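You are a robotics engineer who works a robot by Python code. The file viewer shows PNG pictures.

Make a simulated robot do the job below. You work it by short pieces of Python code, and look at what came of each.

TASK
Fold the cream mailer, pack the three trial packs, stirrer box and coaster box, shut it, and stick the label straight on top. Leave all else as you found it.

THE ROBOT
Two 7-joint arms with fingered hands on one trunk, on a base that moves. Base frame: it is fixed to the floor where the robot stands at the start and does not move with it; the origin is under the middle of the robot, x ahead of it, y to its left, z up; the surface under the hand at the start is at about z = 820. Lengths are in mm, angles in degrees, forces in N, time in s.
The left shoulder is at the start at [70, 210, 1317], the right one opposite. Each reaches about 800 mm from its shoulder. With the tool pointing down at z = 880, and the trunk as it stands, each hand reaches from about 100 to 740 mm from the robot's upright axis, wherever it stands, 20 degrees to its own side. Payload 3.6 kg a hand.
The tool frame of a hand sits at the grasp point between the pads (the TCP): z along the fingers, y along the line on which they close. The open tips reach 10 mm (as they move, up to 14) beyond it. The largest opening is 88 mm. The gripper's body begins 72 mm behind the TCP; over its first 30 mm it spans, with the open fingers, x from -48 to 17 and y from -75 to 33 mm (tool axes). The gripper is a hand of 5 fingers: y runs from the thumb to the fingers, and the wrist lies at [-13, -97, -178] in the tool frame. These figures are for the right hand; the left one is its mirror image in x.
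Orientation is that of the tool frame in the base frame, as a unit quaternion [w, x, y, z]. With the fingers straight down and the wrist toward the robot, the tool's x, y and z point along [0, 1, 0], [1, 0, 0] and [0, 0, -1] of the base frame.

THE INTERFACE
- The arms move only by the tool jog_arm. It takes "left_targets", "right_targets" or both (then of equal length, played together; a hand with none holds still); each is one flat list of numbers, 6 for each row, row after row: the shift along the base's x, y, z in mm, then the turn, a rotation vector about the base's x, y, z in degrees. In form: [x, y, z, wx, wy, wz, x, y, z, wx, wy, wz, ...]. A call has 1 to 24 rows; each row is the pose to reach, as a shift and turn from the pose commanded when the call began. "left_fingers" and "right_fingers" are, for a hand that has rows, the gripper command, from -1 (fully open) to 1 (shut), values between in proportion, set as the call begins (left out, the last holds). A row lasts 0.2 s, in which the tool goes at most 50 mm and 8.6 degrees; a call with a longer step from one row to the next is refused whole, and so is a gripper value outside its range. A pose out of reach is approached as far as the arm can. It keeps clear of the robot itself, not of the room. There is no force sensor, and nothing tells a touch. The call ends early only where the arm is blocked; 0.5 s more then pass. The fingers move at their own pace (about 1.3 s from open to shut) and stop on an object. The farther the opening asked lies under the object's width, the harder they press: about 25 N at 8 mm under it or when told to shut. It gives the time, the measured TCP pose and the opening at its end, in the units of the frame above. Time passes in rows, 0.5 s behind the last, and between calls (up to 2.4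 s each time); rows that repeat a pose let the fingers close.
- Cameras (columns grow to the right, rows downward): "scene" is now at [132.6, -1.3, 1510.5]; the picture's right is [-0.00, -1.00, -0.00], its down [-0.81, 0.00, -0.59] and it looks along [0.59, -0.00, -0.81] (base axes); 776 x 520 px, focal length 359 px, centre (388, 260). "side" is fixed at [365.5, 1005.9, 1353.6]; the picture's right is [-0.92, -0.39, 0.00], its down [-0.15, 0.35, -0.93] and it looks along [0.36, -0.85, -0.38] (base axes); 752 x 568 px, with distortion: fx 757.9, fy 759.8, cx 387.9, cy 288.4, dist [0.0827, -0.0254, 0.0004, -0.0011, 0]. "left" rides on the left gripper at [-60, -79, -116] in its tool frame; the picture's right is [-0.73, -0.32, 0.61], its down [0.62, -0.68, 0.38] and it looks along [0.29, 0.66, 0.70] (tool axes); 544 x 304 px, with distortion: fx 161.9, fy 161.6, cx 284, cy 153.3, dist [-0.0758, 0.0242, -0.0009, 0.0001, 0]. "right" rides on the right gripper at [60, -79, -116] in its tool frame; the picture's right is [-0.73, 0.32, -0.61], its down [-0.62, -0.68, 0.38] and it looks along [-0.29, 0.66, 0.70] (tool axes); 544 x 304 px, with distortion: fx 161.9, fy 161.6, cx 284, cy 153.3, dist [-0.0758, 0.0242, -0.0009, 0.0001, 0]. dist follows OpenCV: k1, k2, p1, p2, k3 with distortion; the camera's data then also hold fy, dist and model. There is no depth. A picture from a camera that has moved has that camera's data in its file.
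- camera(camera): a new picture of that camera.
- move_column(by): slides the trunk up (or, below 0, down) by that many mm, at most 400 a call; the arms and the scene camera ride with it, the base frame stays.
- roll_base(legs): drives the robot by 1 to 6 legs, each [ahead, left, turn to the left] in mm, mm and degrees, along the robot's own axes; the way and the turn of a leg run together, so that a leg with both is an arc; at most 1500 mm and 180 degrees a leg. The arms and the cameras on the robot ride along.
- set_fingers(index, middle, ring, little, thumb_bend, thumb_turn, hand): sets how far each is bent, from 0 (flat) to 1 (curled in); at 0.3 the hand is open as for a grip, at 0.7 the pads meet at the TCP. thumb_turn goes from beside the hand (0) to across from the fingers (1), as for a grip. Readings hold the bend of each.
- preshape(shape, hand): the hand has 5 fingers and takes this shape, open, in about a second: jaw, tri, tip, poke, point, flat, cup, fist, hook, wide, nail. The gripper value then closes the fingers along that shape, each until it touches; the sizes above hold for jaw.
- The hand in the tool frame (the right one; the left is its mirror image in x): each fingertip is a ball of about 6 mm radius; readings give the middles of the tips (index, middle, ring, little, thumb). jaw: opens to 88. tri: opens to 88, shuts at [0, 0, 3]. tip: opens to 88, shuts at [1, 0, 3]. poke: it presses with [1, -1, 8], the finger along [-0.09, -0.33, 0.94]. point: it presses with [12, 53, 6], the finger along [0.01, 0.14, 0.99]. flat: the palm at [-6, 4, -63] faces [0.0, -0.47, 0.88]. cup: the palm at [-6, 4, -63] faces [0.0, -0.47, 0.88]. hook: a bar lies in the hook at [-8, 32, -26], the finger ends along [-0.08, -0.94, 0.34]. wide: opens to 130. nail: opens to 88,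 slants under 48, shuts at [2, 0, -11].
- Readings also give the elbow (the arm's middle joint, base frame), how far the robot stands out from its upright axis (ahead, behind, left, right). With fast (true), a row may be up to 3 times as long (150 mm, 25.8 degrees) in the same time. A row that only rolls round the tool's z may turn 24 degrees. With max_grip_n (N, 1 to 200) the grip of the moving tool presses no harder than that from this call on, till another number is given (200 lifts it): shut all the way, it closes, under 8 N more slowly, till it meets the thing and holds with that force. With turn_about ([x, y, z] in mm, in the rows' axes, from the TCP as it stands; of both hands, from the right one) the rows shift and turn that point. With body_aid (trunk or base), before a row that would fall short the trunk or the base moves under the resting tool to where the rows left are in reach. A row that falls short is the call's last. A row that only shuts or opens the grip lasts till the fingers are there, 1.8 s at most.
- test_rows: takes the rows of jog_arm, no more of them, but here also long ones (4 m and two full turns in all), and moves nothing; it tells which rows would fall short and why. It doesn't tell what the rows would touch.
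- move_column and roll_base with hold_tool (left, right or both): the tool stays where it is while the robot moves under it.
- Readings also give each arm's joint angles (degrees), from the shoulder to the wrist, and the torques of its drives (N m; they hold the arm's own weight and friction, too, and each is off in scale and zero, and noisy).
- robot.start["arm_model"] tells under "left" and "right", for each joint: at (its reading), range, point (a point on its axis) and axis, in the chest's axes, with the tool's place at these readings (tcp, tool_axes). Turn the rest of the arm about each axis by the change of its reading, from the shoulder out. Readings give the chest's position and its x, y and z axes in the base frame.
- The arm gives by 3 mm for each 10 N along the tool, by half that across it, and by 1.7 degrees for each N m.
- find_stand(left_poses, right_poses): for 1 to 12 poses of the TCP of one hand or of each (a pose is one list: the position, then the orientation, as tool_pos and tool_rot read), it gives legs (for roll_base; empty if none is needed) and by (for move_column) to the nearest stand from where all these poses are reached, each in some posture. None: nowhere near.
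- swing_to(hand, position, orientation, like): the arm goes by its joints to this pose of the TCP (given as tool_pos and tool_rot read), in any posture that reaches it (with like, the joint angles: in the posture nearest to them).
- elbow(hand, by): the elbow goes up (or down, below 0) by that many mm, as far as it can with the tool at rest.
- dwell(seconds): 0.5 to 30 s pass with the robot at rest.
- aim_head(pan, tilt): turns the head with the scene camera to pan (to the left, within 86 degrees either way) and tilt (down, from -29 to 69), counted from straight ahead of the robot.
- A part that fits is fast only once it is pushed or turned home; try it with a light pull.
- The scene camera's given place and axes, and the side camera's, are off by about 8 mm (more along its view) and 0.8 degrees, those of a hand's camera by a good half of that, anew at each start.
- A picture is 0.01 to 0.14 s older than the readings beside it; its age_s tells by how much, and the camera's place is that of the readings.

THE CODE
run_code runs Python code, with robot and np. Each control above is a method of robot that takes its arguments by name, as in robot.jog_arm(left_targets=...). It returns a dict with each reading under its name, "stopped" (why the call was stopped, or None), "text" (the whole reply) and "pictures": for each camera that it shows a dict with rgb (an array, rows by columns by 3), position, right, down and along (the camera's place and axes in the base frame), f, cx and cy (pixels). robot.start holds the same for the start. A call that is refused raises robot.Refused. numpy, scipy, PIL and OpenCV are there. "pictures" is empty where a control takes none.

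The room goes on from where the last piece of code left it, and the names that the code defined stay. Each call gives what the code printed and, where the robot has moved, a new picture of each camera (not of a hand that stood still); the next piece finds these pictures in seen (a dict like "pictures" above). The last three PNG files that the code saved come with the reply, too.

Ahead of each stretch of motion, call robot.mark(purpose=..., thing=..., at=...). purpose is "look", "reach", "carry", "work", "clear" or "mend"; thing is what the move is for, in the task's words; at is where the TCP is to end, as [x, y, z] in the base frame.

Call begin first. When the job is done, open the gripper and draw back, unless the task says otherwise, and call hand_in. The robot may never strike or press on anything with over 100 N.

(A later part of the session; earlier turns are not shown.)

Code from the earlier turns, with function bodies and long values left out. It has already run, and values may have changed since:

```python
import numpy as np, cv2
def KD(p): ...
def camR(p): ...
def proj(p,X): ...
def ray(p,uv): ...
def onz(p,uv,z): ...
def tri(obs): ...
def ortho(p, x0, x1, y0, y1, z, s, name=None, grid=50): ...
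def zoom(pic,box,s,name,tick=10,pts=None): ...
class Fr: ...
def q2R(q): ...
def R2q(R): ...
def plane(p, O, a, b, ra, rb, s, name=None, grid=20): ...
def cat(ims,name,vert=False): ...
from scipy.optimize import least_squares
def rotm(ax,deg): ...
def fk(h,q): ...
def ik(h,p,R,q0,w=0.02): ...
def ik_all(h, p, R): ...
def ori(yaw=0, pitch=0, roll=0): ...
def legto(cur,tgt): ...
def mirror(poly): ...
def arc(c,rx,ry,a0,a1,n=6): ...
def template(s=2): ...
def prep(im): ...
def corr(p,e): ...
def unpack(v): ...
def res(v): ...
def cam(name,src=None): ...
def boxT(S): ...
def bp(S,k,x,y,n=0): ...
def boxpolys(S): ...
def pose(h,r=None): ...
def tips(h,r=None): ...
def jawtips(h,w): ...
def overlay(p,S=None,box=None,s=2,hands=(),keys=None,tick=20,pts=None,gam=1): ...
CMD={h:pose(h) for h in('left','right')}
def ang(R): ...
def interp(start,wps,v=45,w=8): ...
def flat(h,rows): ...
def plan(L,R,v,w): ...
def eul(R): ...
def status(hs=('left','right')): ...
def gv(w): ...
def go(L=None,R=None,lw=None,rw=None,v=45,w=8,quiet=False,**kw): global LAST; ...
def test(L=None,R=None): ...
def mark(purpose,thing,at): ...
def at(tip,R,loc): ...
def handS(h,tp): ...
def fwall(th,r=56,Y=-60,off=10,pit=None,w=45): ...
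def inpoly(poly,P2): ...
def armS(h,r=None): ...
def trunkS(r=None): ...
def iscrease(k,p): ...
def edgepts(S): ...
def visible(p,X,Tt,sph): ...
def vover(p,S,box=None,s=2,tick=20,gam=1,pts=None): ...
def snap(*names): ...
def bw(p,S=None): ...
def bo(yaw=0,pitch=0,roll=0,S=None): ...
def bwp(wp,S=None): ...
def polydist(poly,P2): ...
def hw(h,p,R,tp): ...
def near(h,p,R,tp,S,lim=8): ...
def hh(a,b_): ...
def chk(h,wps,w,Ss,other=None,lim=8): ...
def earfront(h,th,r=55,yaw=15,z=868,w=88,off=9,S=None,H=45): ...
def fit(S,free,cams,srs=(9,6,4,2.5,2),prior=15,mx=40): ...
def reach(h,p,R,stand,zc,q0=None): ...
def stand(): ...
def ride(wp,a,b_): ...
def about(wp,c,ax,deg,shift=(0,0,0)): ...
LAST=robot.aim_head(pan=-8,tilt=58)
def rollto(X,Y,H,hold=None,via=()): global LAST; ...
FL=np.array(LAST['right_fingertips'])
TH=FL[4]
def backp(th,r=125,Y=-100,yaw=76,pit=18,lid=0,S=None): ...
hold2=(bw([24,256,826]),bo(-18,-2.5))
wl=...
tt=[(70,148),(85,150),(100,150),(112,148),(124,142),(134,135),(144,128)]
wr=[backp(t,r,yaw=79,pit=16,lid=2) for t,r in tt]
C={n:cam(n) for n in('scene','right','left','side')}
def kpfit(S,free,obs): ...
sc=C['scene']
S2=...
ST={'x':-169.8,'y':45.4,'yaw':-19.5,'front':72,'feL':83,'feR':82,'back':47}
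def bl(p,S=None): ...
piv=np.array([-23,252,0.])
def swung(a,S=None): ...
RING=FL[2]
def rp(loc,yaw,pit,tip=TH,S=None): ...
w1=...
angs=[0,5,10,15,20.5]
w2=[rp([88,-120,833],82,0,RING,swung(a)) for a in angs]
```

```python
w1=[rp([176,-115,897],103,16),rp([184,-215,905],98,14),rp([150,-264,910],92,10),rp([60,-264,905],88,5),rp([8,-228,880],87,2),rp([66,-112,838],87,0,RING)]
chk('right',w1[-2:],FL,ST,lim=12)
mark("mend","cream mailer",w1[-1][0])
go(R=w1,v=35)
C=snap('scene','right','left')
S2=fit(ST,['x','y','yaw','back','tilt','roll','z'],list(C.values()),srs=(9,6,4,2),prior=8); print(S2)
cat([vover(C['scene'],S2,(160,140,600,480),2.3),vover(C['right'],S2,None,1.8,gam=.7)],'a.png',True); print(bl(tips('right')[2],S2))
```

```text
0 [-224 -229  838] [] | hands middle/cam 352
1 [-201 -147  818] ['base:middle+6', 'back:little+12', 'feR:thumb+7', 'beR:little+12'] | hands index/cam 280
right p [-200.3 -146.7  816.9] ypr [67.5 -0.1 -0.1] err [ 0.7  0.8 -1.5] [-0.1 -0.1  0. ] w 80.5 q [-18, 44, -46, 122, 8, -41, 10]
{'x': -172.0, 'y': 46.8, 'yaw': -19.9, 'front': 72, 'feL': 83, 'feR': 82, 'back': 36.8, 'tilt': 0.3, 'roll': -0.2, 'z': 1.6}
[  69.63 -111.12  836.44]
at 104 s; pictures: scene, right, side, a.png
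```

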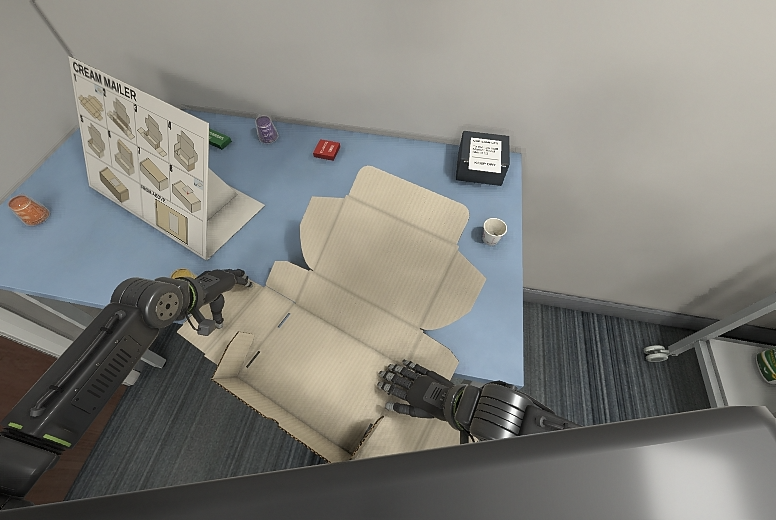

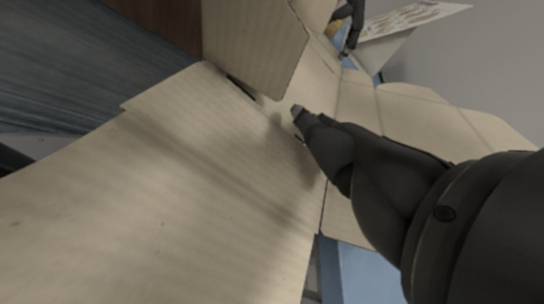

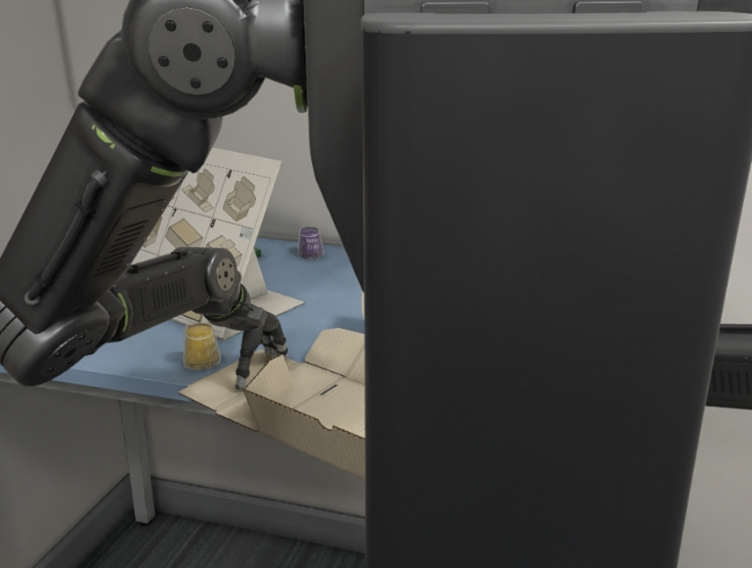

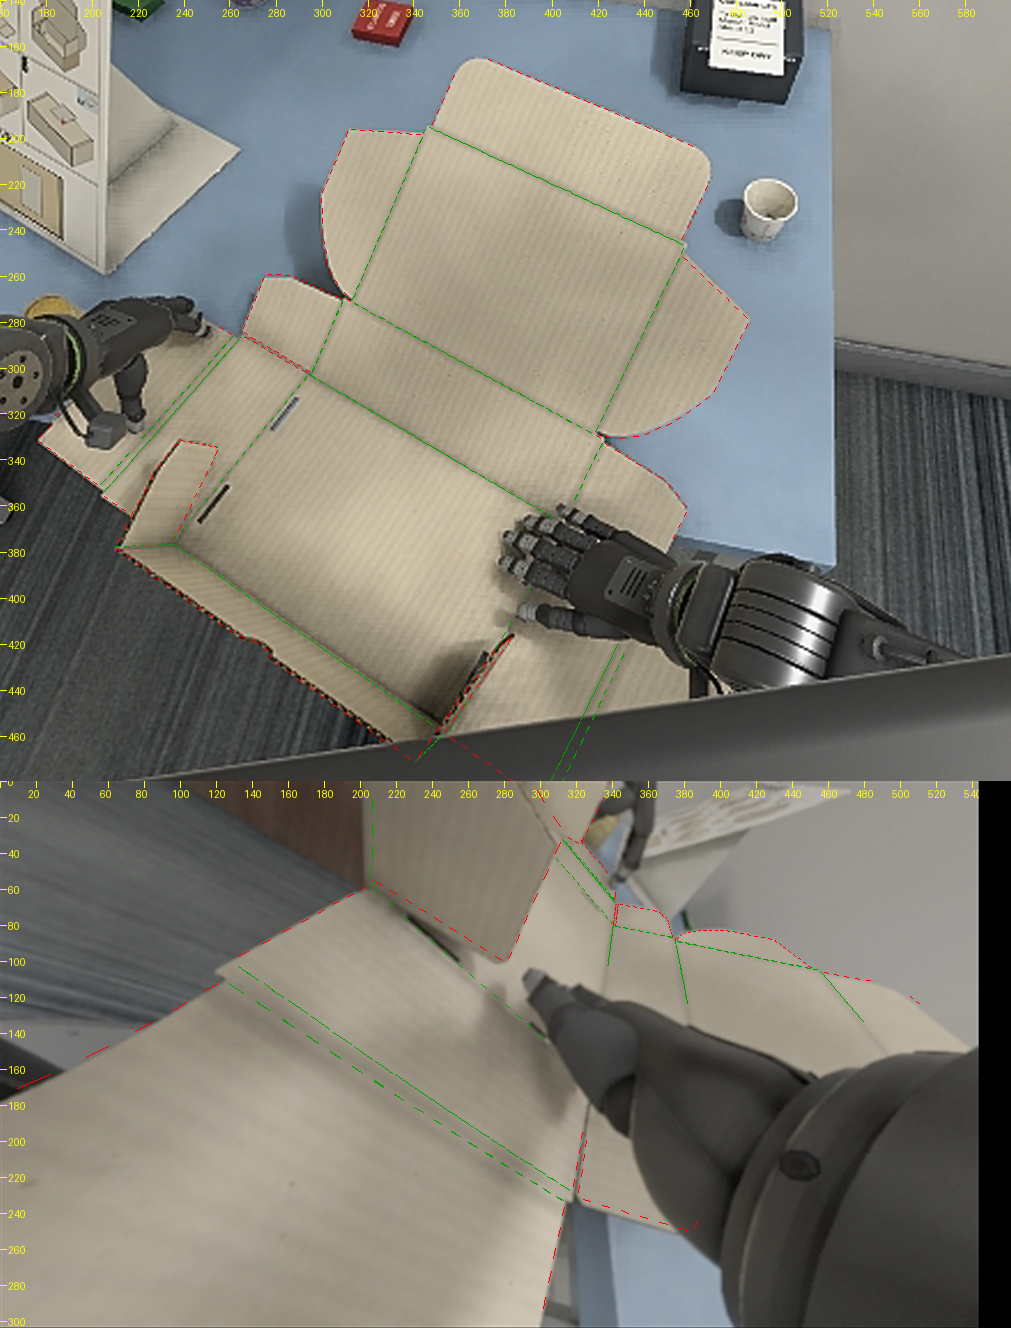

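```python
ST.update(x=-171,y=46,yaw=-19.8,back=37)
angs=[0,4,8,12,16,20]
w2=[rp([90,-112,832.5],87,0,RING,swung(a)) for a in angs]
mark("mend","cream mailer",w2[-1][0])
go(R=w2,v=14)
C=snap('scene','right','left')
S2=fit(swung(19),['x','y','yaw','back','front'],list(C.values()),srs=(14,9,6,4,2),prior=8); print(S2)
cat([vover(C['scene'],S2,(160,100,600,440),2.3)],'a.png',True); print(bl(tips('right')[2],S2),bl(tips('left')[1],S2))
```

```text
right p [ -32.3 -183.3  813.2] ypr [87.5 -0.   0. ] err [-0.3  0.9  0.3] [0.  0.  0.3] w 80.5 q [24, 54, -66, 97, 77, -32, -45]
{'x': -96.8, 'y': 8.6, 'yaw': -1.0, 'front': 73.5, 'feL': 83, 'feR': 82, 'back': 24.9}
[  98.21 -108.88  834.3 ] [ 68.75 249.72 828.52]
at 108 s; pictures: scene, right, side, a.png
```

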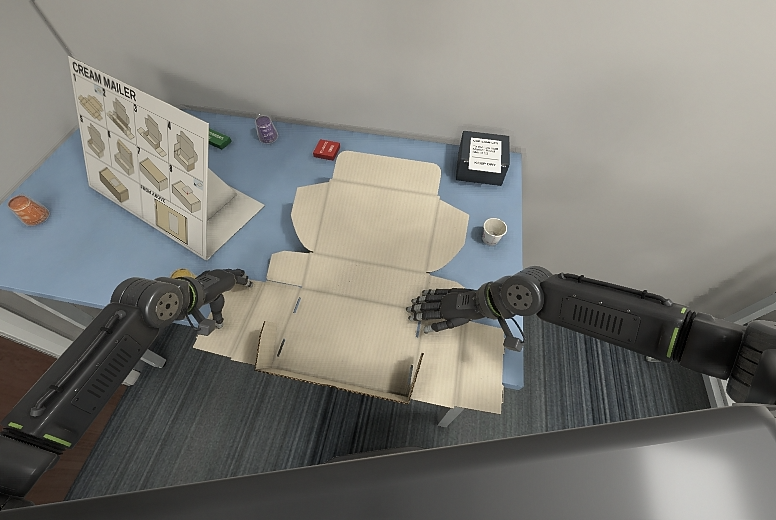

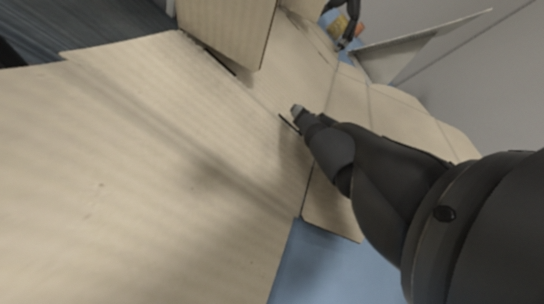

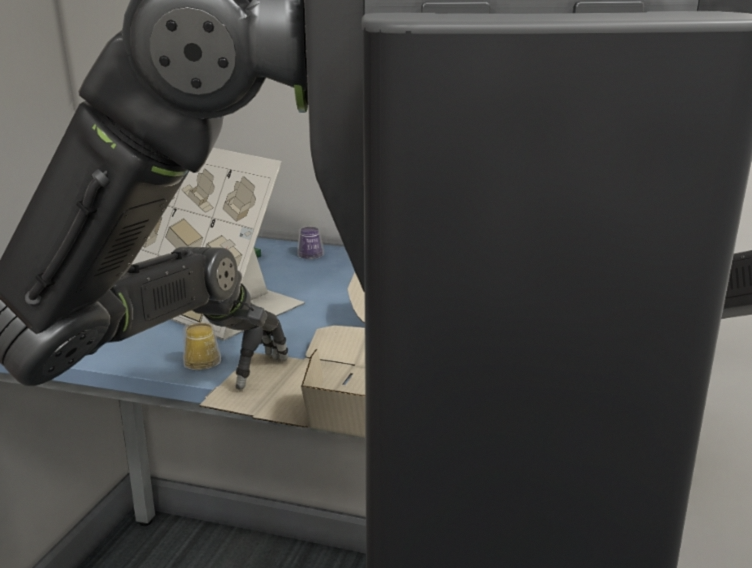

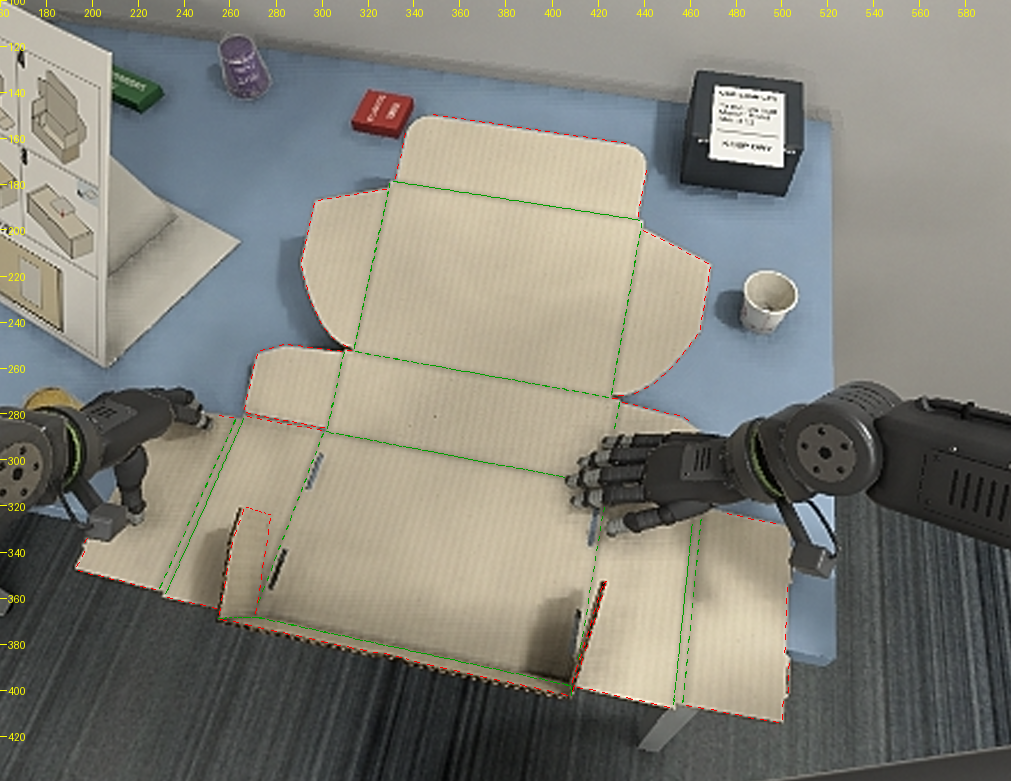

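```python
ST.update(x=-96.8,y=8.6,yaw=-1,back=25,front=73)
pl=(bw([88,95,834.5]),bo(-12,0))
wl=[(CMD['left'][0]+[4,0,28],CMD['left'][1]),(bw([66,170,868]),bo(-12,0)),(bw([76,98,852]),bo(-12,0)),(pl[0]+[-4,0,0],pl[1],10)]
chk('left',interp(CMD['left'],wl,30),[88,60,40,20,12,12,12,12,12,12,12],ST,lim=10)
mark("mend","cream mailer",pl[0]+[55,0,0])
go(L=wl,lw=12,v=30)
go(L=[(pl[0]+[58,-3,0],pl[1])],R=[(CMD['right'][0]+[54,-3,0],CMD['right'][1])],v=12)
C=snap('scene','right','left')
S2=fit({**ST,'x':-45},['x','y','yaw','back','front'],list(C.values()),srs=(14,9,6,4,2),prior=8); print(S2)
cat([vover(C['scene'],S2,(160,100,600,440),2.3)],'a.png',True); print(LAST['left_fingertips'])
```

```text
0 [-70 257 854] [] | hands index/middle 327
1 [-60 237 858] [] | hands index/middle 308
2 [-49 217 861] [] | hands index/middle 290
3 [-38 197 864] [] | hands index/middle 272
4 [-28 177 868] [] | hands index/middle 254
5 [-25 153 863] [] | hands index/middle 229
6 [-22 129 857] [] | hands index/middle 205
7 [-19 105 852] [] | hands index/middle 181
8 [-15 104 843] ['back:middle+7'] | hands index/middle 178
9 [-11 102 834] ['base:thumb+2', 'back:middle+-3', 'beL:little+7', 'table:thumb 5'] | hands index/middle 176
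left p [-12.6 103.8 834.8] ypr [-13.2  -0.    0.1] err [-1.5  1.8  0.3] [ 0.1 -0.  -0.2] w 12.3 q [13, 19, -36, 91, 21, -54, 3]
left p [ 49.   98.6 835.7] ypr [-13.2  -0.1   0.1] err [-1.9 -0.4  1.2] [ 0.1  0.1 -0.2] w 11.5 q [23, 12, -37, 76, 24, -51, 0]
right p [  22.7 -187.2  811.3] ypr [87.4  0.   0.2] err [ 0.6 -0.  -1.6] [0.  0.2 0.2] w 80.5 q [28, 50, -63, 86, 87, -38, -56]
{'x': -41.1, 'y': 10.2, 'yaw': -3.8, 'front': 71.2, 'feL': 83, 'feR': 82, 'back': 28.5}
[[-5.3, 12.6, 3.2], [9.5, 12.0, 3.3], [23.0, 12.4, -0.3], [36.1, 14.5, -10.8], [-0.9, -13.3, 3.4]]
at 113 s; pictures: scene, right, left, side, a.png
```

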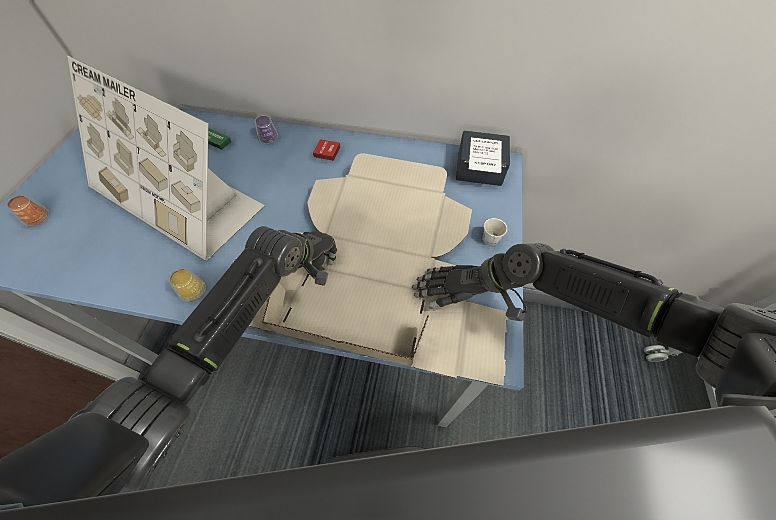

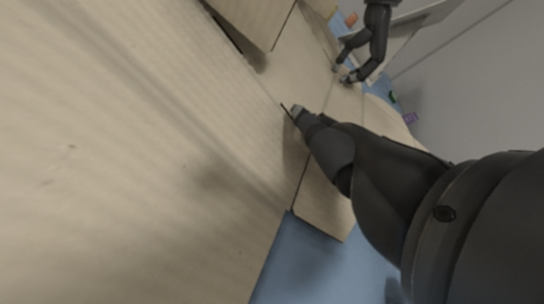

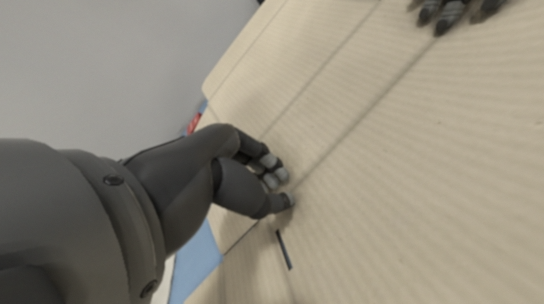

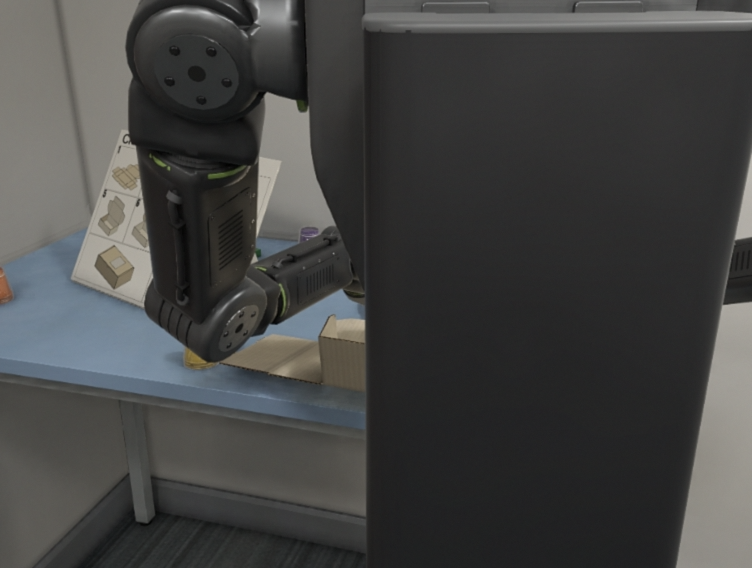

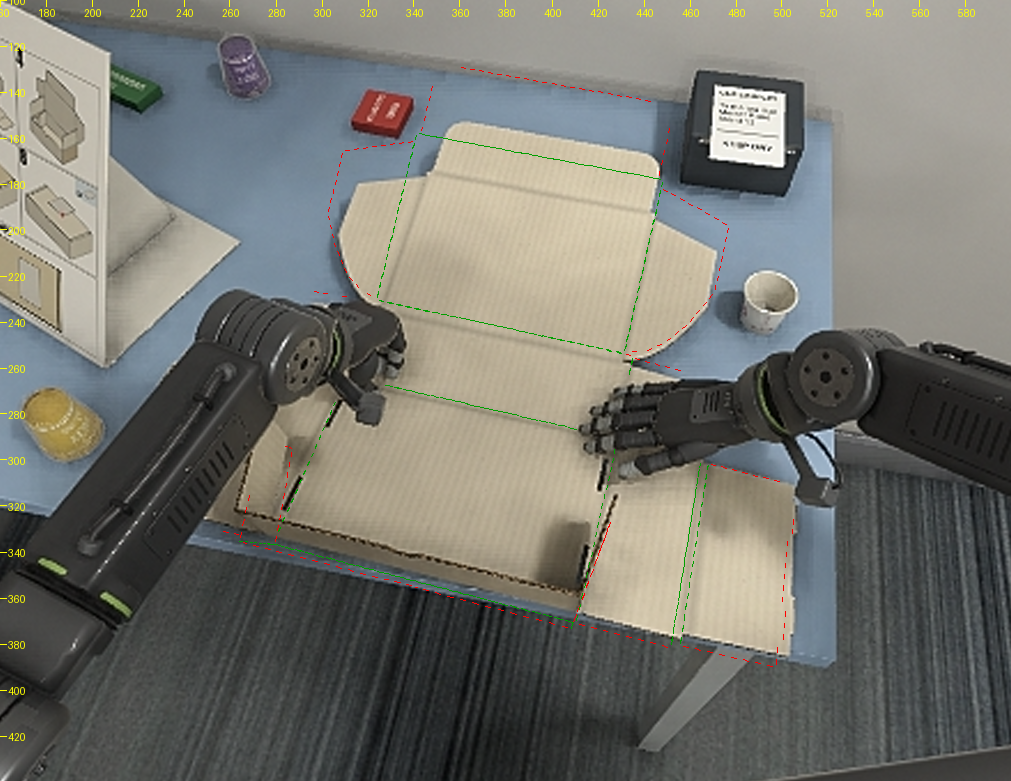

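```python
S2=fit({**ST,'x':-42,'tilt':16,'z':24,'back':16,'yaw':-2.5},['x','y','yaw','back','tilt','z'],list(C.values()),srs=(14,9,6,4,2),prior=8); print(S2)
S2=fit(S2,['x','y','yaw','back','tilt','z','front','lid','roll'],list(C.values()),srs=(4,2),prior=8); print(S2)
cat([vover(C['scene'],S2,(200,130,560,400),2.3),vover(C['side'],S2,(150,280,400,430),2.5,gam=.7)],'a.png',True)
print(bp(S2,'base',87,0),tips('left').round(0),tips('right').round(0))
print(near('right',*pose('right'),FL,S2,25),near('left',*pose('left'),LAST['left_fingertips'],S2,25))
```

```text
{'x': -42.6, 'y': 9.9, 'yaw': -3.6, 'front': 73, 'feL': 83, 'feR': 82, 'back': 20.1, 'tilt': 9.6, 'z': 16.4}
{'x': -42.0, 'y': 9.9, 'yaw': -3.4, 'front': 72.2, 'feL': 83, 'feR': 82, 'back': 21.1, 'tilt': 9.9, 'z': 15.8, 'lid': -0.8, 'roll': 0.5}
Traceback (most recent call last):
  File "code46", line 4, in <module>
    cat([vover(C['scene'],S2,(200,130,560,400),2.3),vover(C['side'],S2,(150,280,400,430),2.5,gam=.7)],'a.png',True)
                                                          ~^^^^^^^^
KeyError: 'side'
at 113 s; pictures: none, as the robot has not moved
```

```python
C={n:cam(n) for n in('scene','right','left','side')}
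S2=fit({**S2,'tilt':15,'z':22,'back':17},['x','y','yaw','back','tilt','z','front','lid'],list(C.values()),srs=(9,6,4,2),prior=8); print(S2)
cat([vover(C['scene'],S2,(200,130,560,400),2.3),vover(C['side'],S2,(150,280,400,430),2.5,gam=.7)],'a.png',True)
print(bp(S2,'base',87,0),tips('left').round(0),tips('right').round(0))
print(near('right',*pose('right'),FL,S2,25),near('left',*pose('left'),LAST['left_fingertips'],S2,25))
```

```text
{'x': -42.0, 'y': 9.9, 'yaw': -3.3, 'front': 72.2, 'feL': 83, 'feR': 82, 'back': 20.8, 'tilt': 9.8, 'z': 15.5, 'lid': -0.5, 'roll': 0.5}
[ 43.59   4.97 822.19] [[ 60.  91. 832.]
 [ 63. 105. 832.]
 [ 66. 118. 836.]
 [ 71. 130. 847.]
 [ 36. 101. 832.]] [[  16. -106.  832.]
 [  37.  -99.  828.]
 [  54. -107.  831.]
 [  73. -124.  844.]
 [  -9. -137.  851.]]
['base:middle+-2', 'back:ring+-1', 'beR:little+3', 'sideR:index+13', 'table:middle 2'] ['base:thumb+-2', 'back:middle+-1', 'beL:ring+11', 'sideL:ring+20', 'table:thumb 5']
at 113 s; pictures: a.png
```

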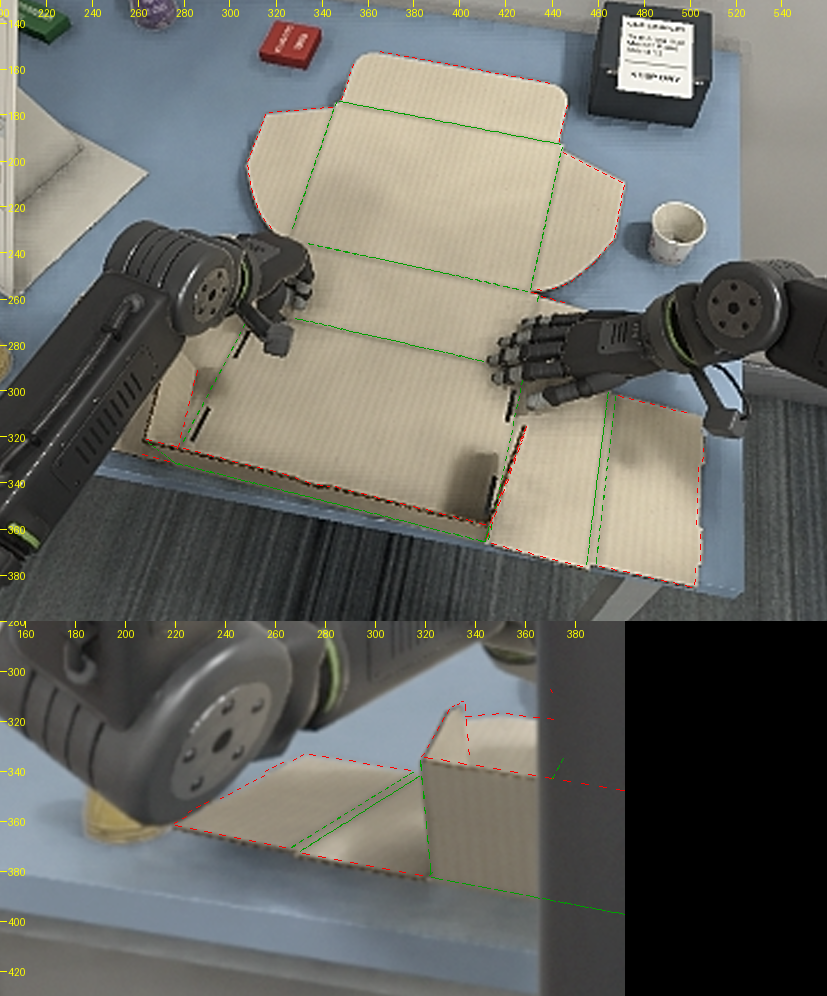

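```python
ST.update(x=-43.5,y=10,yaw=-3.3,back=28,front=72)
hold3=(bw([-47,-48,827.5]),bo(-14,0))
wl=[(bw([60,80,839]),bo(-12,0)),(bw([-20,-10,838]),bo(-14,0)),(hold3[0]+[0,0,9],hold3[1]),(*hold3,5)]
wr=[(CMD['right'][0]+[-6,-12,22],ori(86,3)),(at([5,-250,885],ori(80,12),TH),ori(80,12)),(at([58,-300,876],ori(76,18),TH),ori(76,18))]
rows,n=plan(wl,wr,30,8)
for a,b_ in zip(rows['left'],rows['right']): print(near('left',*a,jawtips('left',12),ST,5),near('right',*b_,FL,ST,8),hh(hw('left',*a,jawtips('left',12)),hw('right',*b_,FL)))
for t in(125,135,143): print(t,near('left',*hold3,jawtips('left',12),{**ST,'back':t,'lid':3},25))
```

```text
['base:thumb+4', 'back:middle+3'] [] index/middle 178
[] [] index/middle 193
[] [] index/middle 201
[] [] index/middle 211
[] [] index/middle 223
[] [] index/index 232
[] [] index/index 245
['base:thumb+5'] [] index/index 259
['base:thumb+4'] [] index/index 252
['base:thumb+-1', 'table:thumb 2'] [] index/index 252
['base:thumb+-5', 'table:thumb -2'] [] index/index 252
125 ['base:thumb+-5', 'front:thumb+17', 'table:thumb -2']
135 ['base:thumb+-5', 'front:thumb+17', 'lid:wrist+-7', 'tuck:wrist+-24', 'table:thumb -2']
143 ['base:thumb+-5', 'front:thumb+17', 'back:ring+24', 'lid:wrist--22', 'tuck:wrist--24', 'table:thumb -2']
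at 113 s; pictures: none, as the robot has not moved
```

```python
for X in(-45,-38,-30):
  for pit in(15,22,30):
    R=bo(-10,pit); tp=jawtips('left',6); low=min((R@t)[2] for t in tp)
    hp=bw([X,-45,829-low]); print(X,pit,[o for o in near('left',hp,R,tp,{**ST,'back':143,'lid':2},8) if not o.startswith(('base','table'))],(hp+tp@R.T)[:,2].round(0))
```

```text
-45 15 ['lid:flange+-9', 'tuck:wrist+-16'] [834. 834. 836. 846. 829.]
-45 22 ['front:thumb+1', 'lid:palm+-3', 'tuck:flange+6'] [836. 836. 838. 848. 829.]
-45 30 ['front:thumb+-9', 'lid:palm+4'] [838. 838. 840. 849. 829.]
-38 15 ['lid:flange+-13', 'tuck:wrist+-20'] [834. 834. 836. 846. 829.]
-38 22 ['front:palm+2', 'lid:palm+-7', 'tuck:wrist+4'] [836. 836. 838. 848. 829.]
-38 30 ['front:palm--7', 'lid:palm+0'] [838. 838. 840. 849. 829.]
-30 15 ['lid:flange+-15', 'tuck:wrist+-25'] [834. 834. 836. 846. 829.]
-30 22 ['front:palm+5', 'lid:palm+-11', 'tuck:wrist+-1'] [836. 836. 838. 848. 829.]
-30 30 ['front:palm+-8', 'lid:palm+-4'] [838. 838. 840. 849. 829.]
at 113 s; pictures: none, as the robot has not moved
```

```python
R=bo(-5,25); tp=jawtips('left',2); low=min((R@t)[2] for t in tp); zc=829.5-low; print(zc)
hold3=(bw([-43,-70,zc-8]),R)
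wl=[(bw([60,78,839]),bo(-12,4)),(bw([-10,-25,838]),bo(-8,15)),(bw([-43,-70,zc+5]),R),(*hold3,5)]
rows,n=plan(wl,wr,30,8)
for a,b_ in list(zip(rows['left'],rows['right']))[::2]: print(near('left',*a,tp,ST,3),hh(hw('left',*a,tp),hw('right',*b_,FL)))
print(reach('left',*hold3,stand(),1316,LAST['left_joint angles']))
mark("mend","cream mailer base",hold3[0])
go(L=wl,R=wr,lw=2,v=30)
C=snap('scene','right','left')
ST=fit(ST,['x','y','yaw','back','front'],list(C.values()),srs=(14,9,6,4,2),prior=8); print(ST)
cat([vover(C['scene'],ST,(200,100,600,420),2.3)],'a.png',True); print(tips('left').round(0),LAST['left_fingertips'])
```

```text
835.1360553847932
[] index/middle 178
[] index/middle 199
[] index/middle 218
[] index/index 237
['front:thumb+1'] index/index 250
['base:thumb+-4', 'front:palm+-6', 'table:thumb -1'] index/index 250
(np.float64(41.0199604236413), [-1, 18, -60, 98, -46, -38, 65])
left p [-95.6 -57.3 833. ] ypr [-8.5 24.1  0. ] err [-5.2  0.1  5.9] [ 0.2  0.9 -0.2] w 0.1 q [-20, 1, -34, 100, -28, -23, 20]
right p [  84.6 -340.2  821.6] ypr [76.2 18.   0.1] err [ 0.9  0.8 -1.2] [0.  0.  0.2] w 80.5 q [14, 52, -36, 57, 132, -54, -108]
{'x': -50.7, 'y': 1.3, 'yaw': -1.4, 'front': 69.7, 'feL': 83, 'feR': 82, 'back': 20.2}
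[[-88. -64. 832.]
 [-87. -49. 832.]
 [-85. -36. 836.]
 [-86. -23. 845.]
 [-98. -57. 830.]] [[-5.3, 7.3, 3.9], [9.4, 6.6, 3.7], [22.8, 8.1, 0.1], [35.3, 8.9, -9.6], [0.4, -3.5, 2.0]]
at 116 s; pictures: scene, right, left, side, a.png
```

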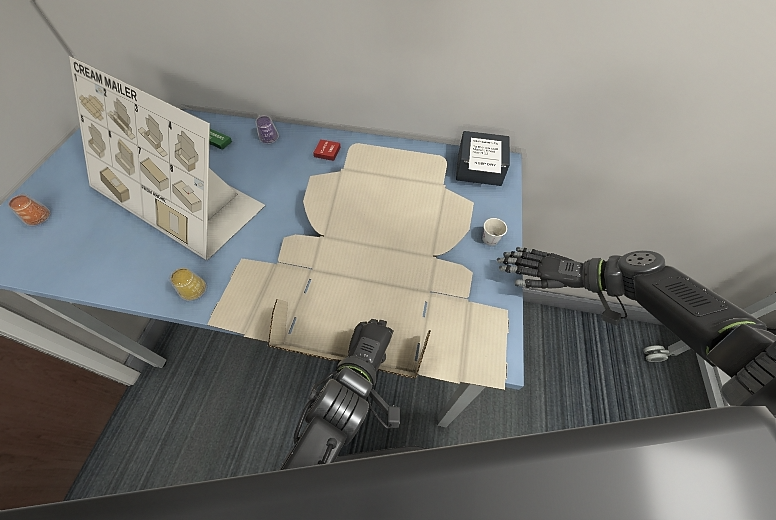

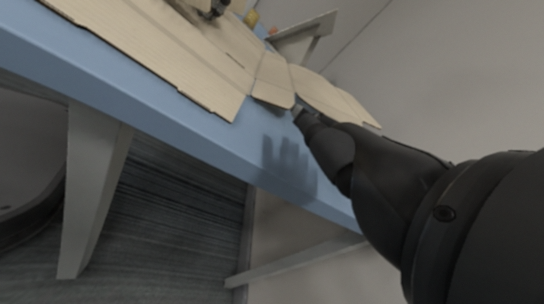

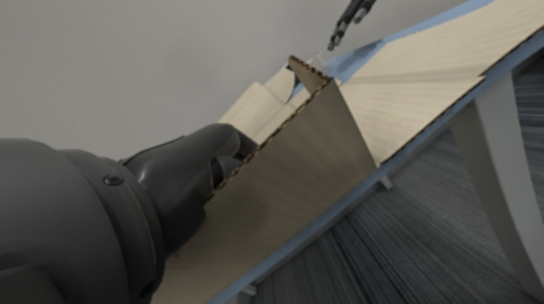

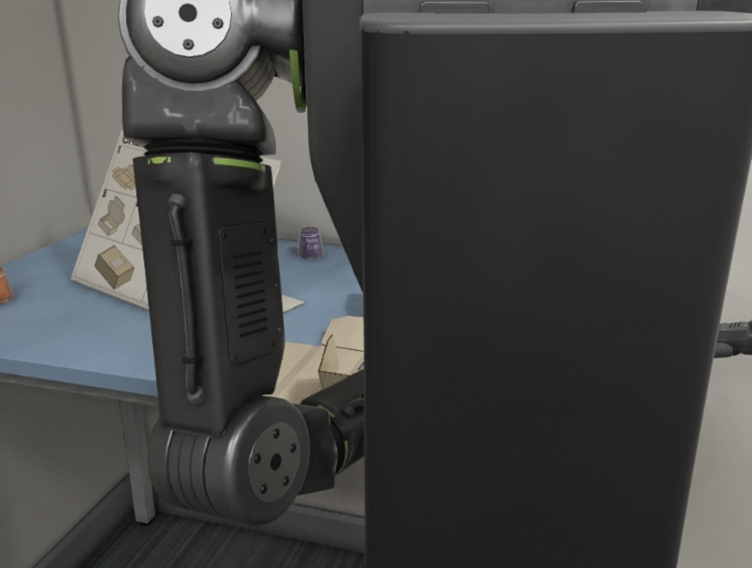

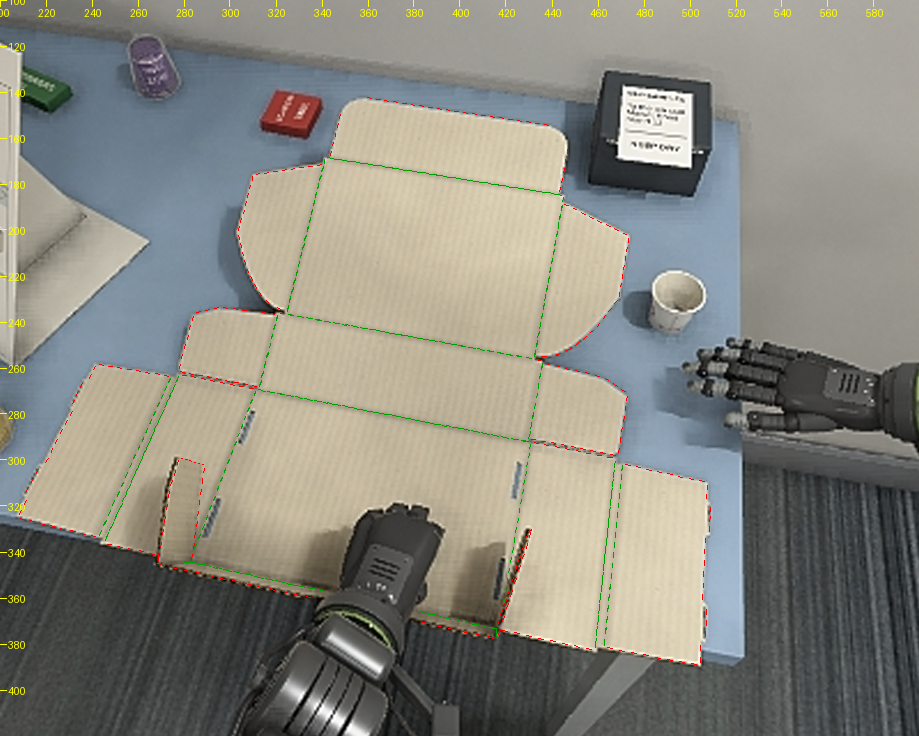

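```python
def rt(p,yaw,pit,roll): R=ori(yaw,pit,roll); return at(p,R,TH),R
under=[rt([80,-280,872],74,18,-14),rt([112,-228,864],73,19,-24),rt([146,-185,856],73,20,-24),rt([152,-140,853],74,21,-24),rt([152,-100,853],75,21,-24)]
chk('right',interp(CMD['right'],under,20),FL,ST,lim=6)
print([reach('right',*w,stand(),1316,LAST['right_joint angles']) for w in under[2:]])
print([reach('right',*w,stand(),1250,LAST['right_joint angles']) for w in under[2:]])
```

```text
0 [ 100 -333  826] [] | hands index/index 251
1 [ 116 -325  829] [] | hands thumb/index 250
2 [ 125 -313  829] ['cup:ring 13'] | hands thumb/index 244
3 [ 135 -300  829] ['cup:ring 10'] | hands thumb/index 240
4 [ 144 -287  829] ['cup:ring 11'] | hands thumb/index 236
5 [ 154 -275  829] ['wingR:middle+-2', 'cup:little 15'] | hands thumb/index 234
6 [ 165 -260  826] ['wingR:middle--7', 'cup:little 13'] | hands thumb/index 234
7 [ 177 -246  823] ['wingR:ring+-8'] | hands thumb/index 236
8 [ 188 -231  821] ['wingR:middle+-8'] | hands thumb/index 238
9 [ 191 -216  819] ['wingR:middle+-9', 'cup:thumb 14'] | hands thumb/index 234
10 [ 193 -200  818] ['lid:index-5', 'wingR:index+-8', 'cup:thumb 12'] | hands thumb/index 230
11 [ 196 -184  817] ['lid:index--4', 'wingR:thumb--8', 'cup:thumb 14'] | hands thumb/index 227
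12 [ 196 -171  817] ['lid:index--8', 'wingR:thumb+-11'] | hands thumb/index 223
13 [ 196 -157  817] ['lid:index--8', 'wingR:thumb+-11'] | hands cam/index 216
14 [ 196 -144  817] ['lid:index--8', 'wingR:thumb+-11'] | hands cam/index 207
[(np.float64(34.588462760728866), [19, 26, -9, 53, 95, -46, -115]), (np.float64(37.02791983633008), [23, 23, -14, 48, 96, -44, -117]), (np.float64(40.34864361301691), [26, 20, -18, 47, 96, -41, -116])]
[(np.float64(40.865188374504044), [16, 38, -19, 71, 97, -40, -97]), (np.float64(40.41340478588981), [20, 32, -20, 68, 92, -41, -96]), (np.float64(42.53195882501072), [23, 29, -24, 67, 88, -38, -93])]
at 116 s; pictures: none, as the robot has not moved
```

```python
under=[rt([66,-296,850],72,14,-10),rt([76,-245,833],72,15,-14),rt([92,-212,830.5],72,15,-15),rt([101,-186,831],73,16,-16)]
chk('right',interp(CMD['right'],under,16),FL,ST,lim=6)
def backp2(th,r,Y,yaw,pit,roll,lid=0,S=None):
    S=S or ST; k='lid' if r>78 else 'back'
    tip=bp({**S,'back':th,'lid':lid},k,87+r,Y,-9); R=bo(yaw,pit,roll,S=S); return at(tip,R,TH),R
tt=[(26,76,-165,75,17,-18),(34,85,-135,77,18,-20),(43,100,-105,79,18,-22),(55,118,-90,80,18,-22),(70,135,-85,80,17,-20),(85,145,-85,80,16,-16),(100,148,-85,80,16,-10),(112,146,-85,80,16,-5),(124,140,-85,80,16,0),(134,132,-85,80,16,0),(142,125,-85,80,16,0)]
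wr=[backp2(*t,lid=2 if t[0]>50 else 0) for t in tt]
chk('right',wr,FL,[{**ST,'back':t[0],'lid':2 if t[0]>50 else 0} for t in tt],lim=6)
q=LAST['right_joint angles']
for w in under[-1:]+wr[1::2]+wr[-1:]:
    m,q=reach('right',*w,stand(),1316,q); print(round(m),q)
```

```text
0 [  90 -343  814] [] | hands index/index 254
1 [  96 -345  806] [] | hands thumb/index 256
2 [  99 -332  803] [] | hands thumb/index 247
3 [ 102 -319  799] [] | hands thumb/index 238
4 [ 106 -306  795] ['table:index 6'] | hands thumb/index 230
5 [ 109 -294  792] ['table:index 2', 'cup:little 11'] | hands thumb/index 222
6 [ 114 -283  791] ['table:index 1', 'cup:little 5'] | hands thumb/index 218
7 [ 120 -272  791] ['beR:thumb-5', 'table:index 1', 'cup:little 3'] | hands thumb/index 214
8 [ 125 -261  790] ['beR:thumb-3', 'table:index 0', 'cup:little 6'] | hands thumb/index 211
9 [ 131 -247  790] ['beR:thumb-1', 'table:index 1', 'cup:little 10'] | hands thumb/index 206
10 [ 136 -234  791] ['beR:thumb-1', 'table:index 2', 'cup:little 11'] | hands thumb/index 202
0 [ 142 -215  808] ['beR:thumb--2', 'wingR:index+-9'] | hands thumb/index 194
1 [ 149 -183  824] ['back:thumb-4', 'lid:index--1', 'beR:thumb-4', 'wingR:ring--10'] | hands thumb/index 185
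2 [ 157 -152  847] ['lid:index--9', 'wingR:palm+-14'] | hands thumb/index 181
3 [ 153 -136  878] ['lid:index--7', 'wingR:palm--15'] | hands thumb/middle 178
4 [ 130 -131  909] ['lid:palm--4', 'wingR:palm+-16'] | hands thumb/middle 167
5 [  93 -130  925] ['lid:thumb-1', 'wingR:flange--10'] | hands thumb/middle 148
6 [  50 -129  924] ['lid:thumb-1', 'wingR:flange-6'] | hands thumb/middle 120
7 [  17 -127  911] ['lid:thumb-1'] | hands thumb/index 92
8 [ -11 -126  890] ['lid:thumb-1'] | hands thumb/index 63
9 [ -25 -125  870] ['lid:thumb-0'] | hands thumb/index 40
10 [ -33 -125  852] ['lid:thumb-0'] | hands thumb/index 24
42 [13, 33, -22, 60, 101, -39, -103]
41 [15, 29, -19, 66, 90, -40, -98]
46 [20, 35, -31, 77, 85, -35, -82]
46 [24, 50, -48, 98, 74, -29, -47]
37 [19, 54, -51, 107, 74, -27, -37]
39 [12, 52, -50, 105, 76, -25, -41]
41 [10, 50, -51, 103, 77, -24, -44]
at 116 s; pictures: none, as the robot has not moved
```

```python
under=[rt([62,-296,850],72,14,-10),rt([70,-245,834.5],72,15,-14),rt([86,-212,831.5],72,15,-15),rt([100,-186,831.5],73,16,-16)]
mark("reach","cream mailer back wall",under[-1][0])
go(R=under,v=22)
C=snap('scene','right','left')
S2=fit(ST,['x','y','yaw','back','beR','wingR'],list(C.values()),srs=(6,4,2),prior=8); print(S2)
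cat([vover(C['scene'],S2,(300,130,620,400),2.6)],'a.png',True); print(tips('right').round(0))
```

```text
right p [ 134.9 -233.2  790.7] ypr [ 73.2  15.8 -16.2] err [-0.5  0.6 -0.5] [-0.3 -0.2  0.1] w 80.5 q [20, 41, -43, 59, 123, -30, -110]
{'x': -50.9, 'y': 1.1, 'yaw': -1.5, 'front': 69.7, 'feL': 83, 'feR': 82, 'back': 20.2, 'beR': 0.7, 'wingR': 3.0}
[[ 135. -158.  828.]
 [ 156. -156.  832.]
 [ 170. -166.  838.]
 [ 181. -191.  851.]
 [ 100. -186.  831.]]
at 118 s; pictures: scene, right, side, a.png
```

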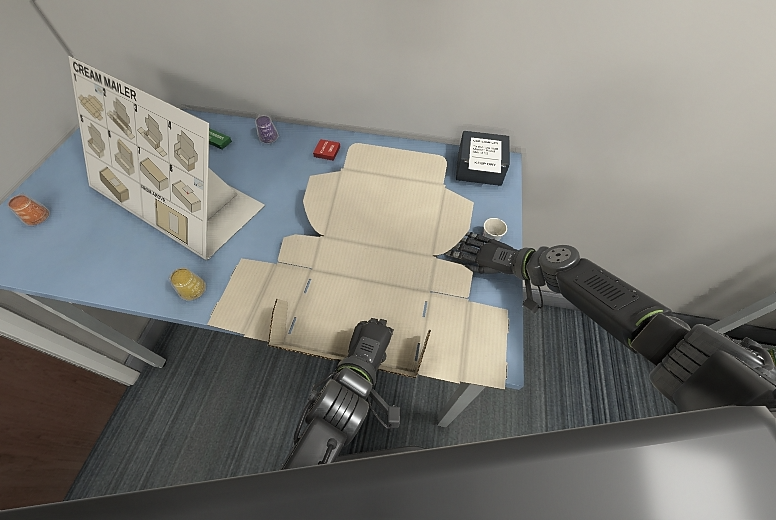

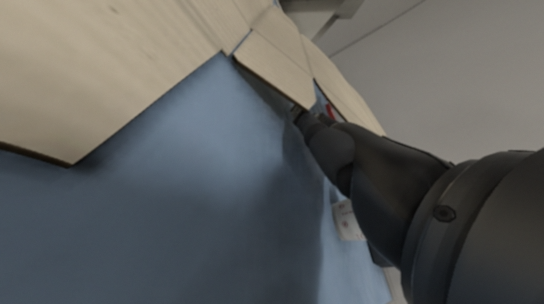

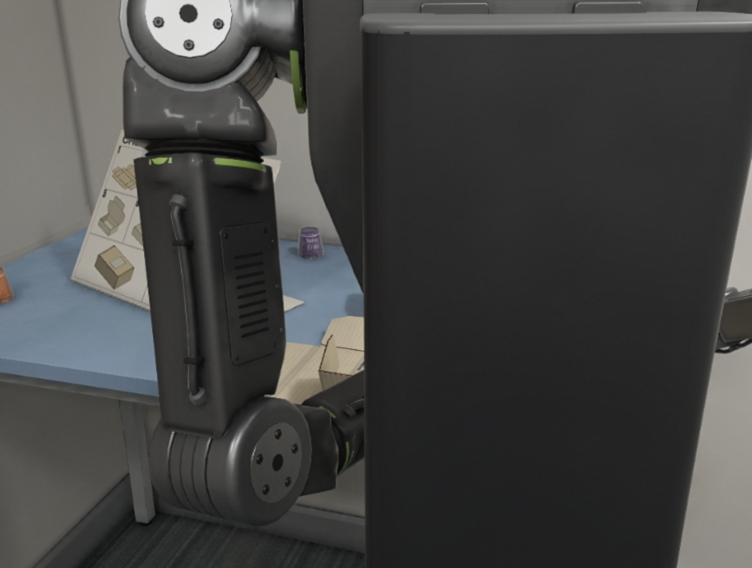

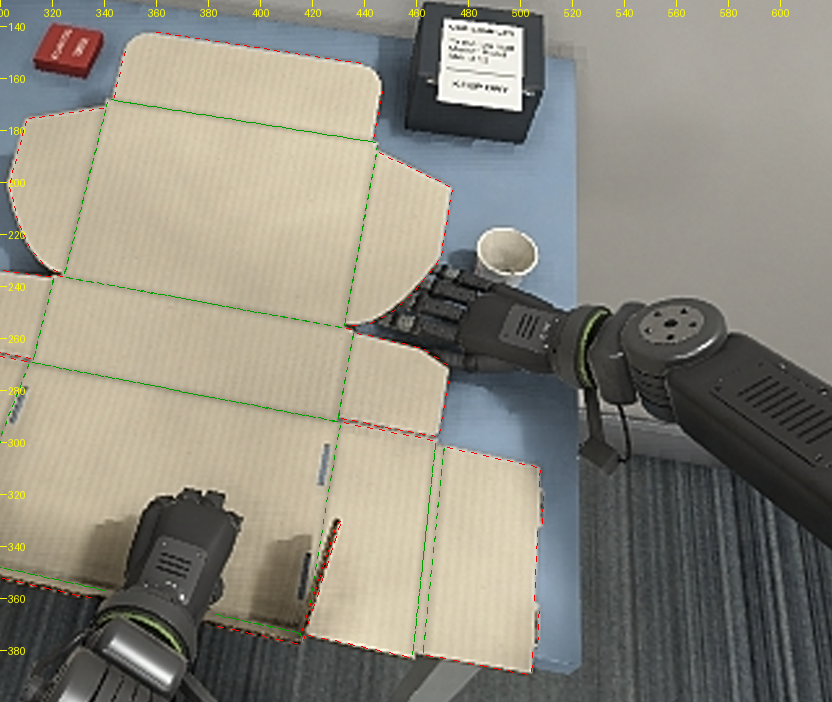

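```python
mark("work","cream mailer back wall",wr[6][0])
go(R=wr[:7],v=22)
C=snap('scene','right','left')
S2=fit({**ST,'back':99,'lid':2},['x','y','yaw','back','lid','wingR'],list(C.values()),srs=(12,9,6,4,2),prior=8); print(S2)
cat([vover(C['scene'],S2,(200,130,620,420),2.3)],'a.png',True); status(['left'])
```

```text
right p [  52.1 -129.   922.4] ypr [ 78.5  16.  -10.1] err [ 1.7 -0.4 -1.2] [ 0.  -0.1 -0.1] w 80.5 q [40, 59, -74, 104, 73, -17, -30]
{'x': -50.6, 'y': 4.8, 'yaw': 2.0, 'front': 69.7, 'feL': 83, 'feR': 82, 'back': 101.8, 'lid': 0.5, 'wingR': -0.6}
left p [-90.6 -58.2 833.9] ypr [-8.3 25.   0.2] err [-0.1 -0.8  6.8] [0.2 0.  0. ] w 5.4 q [-20, 0, -34, 100, -29, -22, 20]
at 122 s; pictures: scene, right, left, side, a.png
```

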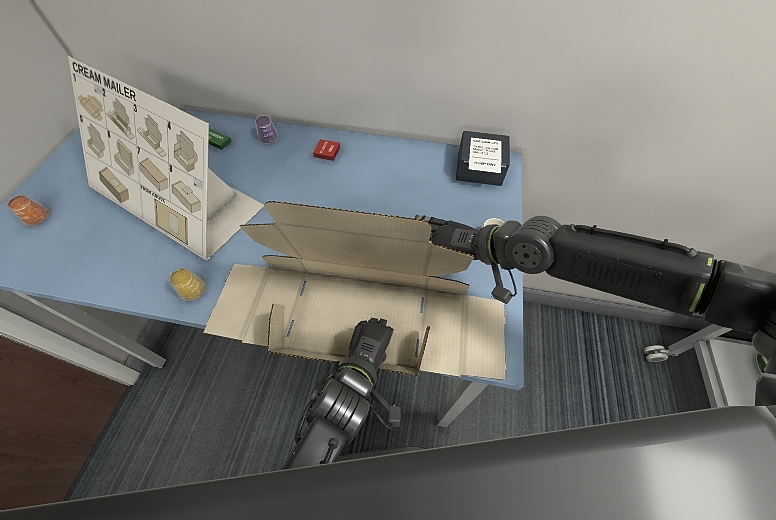

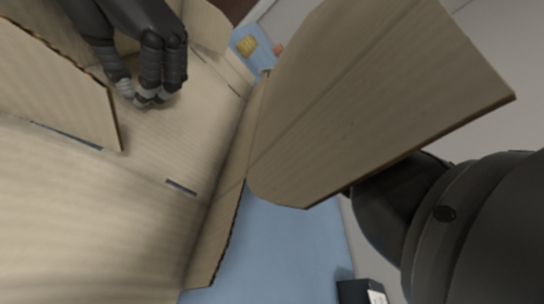

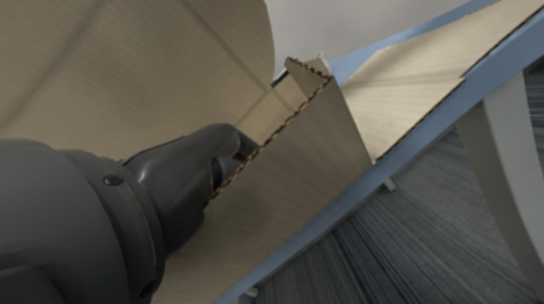

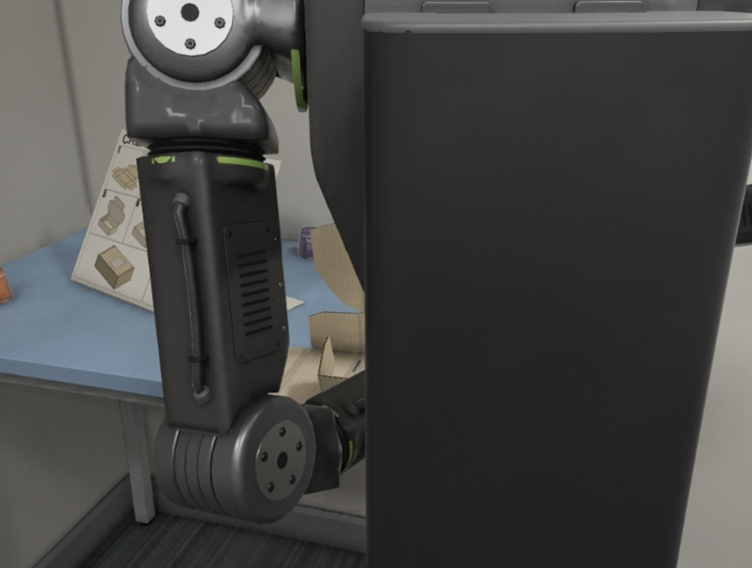

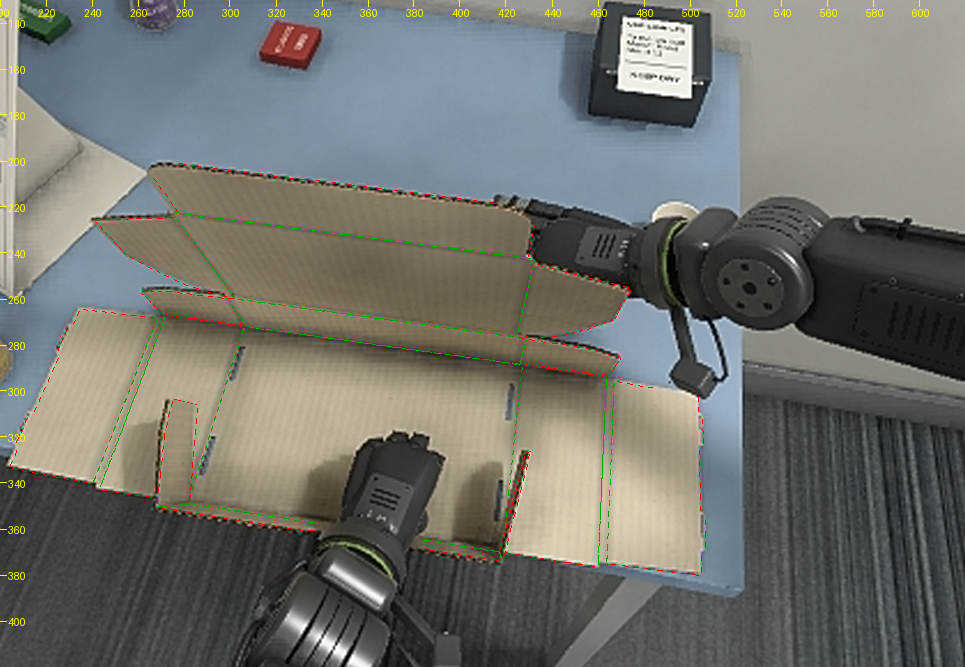

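```python
ST.update(x=-50.6,y=4.8,yaw=2.0)
tt=[(112,146,-85,80,16,-5),(124,140,-85,80,16,0),(134,132,-85,80,16,0),(142,125,-85,80,16,0)]
wr=[backp2(*t,lid=2) for t in tt]
mark("work","cream mailer back wall",wr[-1][0])
go(R=wr,v=16)
C=snap('scene','right','left')
S2=fit({**ST,'back':141,'lid':3},['x','y','yaw','back','lid','front'],list(C.values()),srs=(9,6,4,2),prior=8); print(S2)
cat([vover(C['scene'],S2,(160,230,620,480),2.2),vover(C['right'],S2,None,1.8,gam=.7)],'a.png',True); status(['left'])
```

```text
right p [ -23.5 -119.1  853.9] ypr [82.3 16.3  0.3] err [1.7 1.2 1.4] [0.3 0.3 0.3] w 80.5 q [33, 54, -78, 99, 97, -14, -54]
{'x': -47.8, 'y': 5.6, 'yaw': 1.8, 'front': 68.0, 'feL': 83, 'feR': 82, 'back': 138.4, 'lid': 8.6}
left p [-91.6 -59.4 835.1] ypr [-8.6 25.3 -0.1] err [-1.1 -2.   8. ] [-0.1 -0.3 -0.3] w 3.1 q [-20, 1, -34, 100, -29, -21, 20]
at 124 s; pictures: scene, right, side, a.png
```

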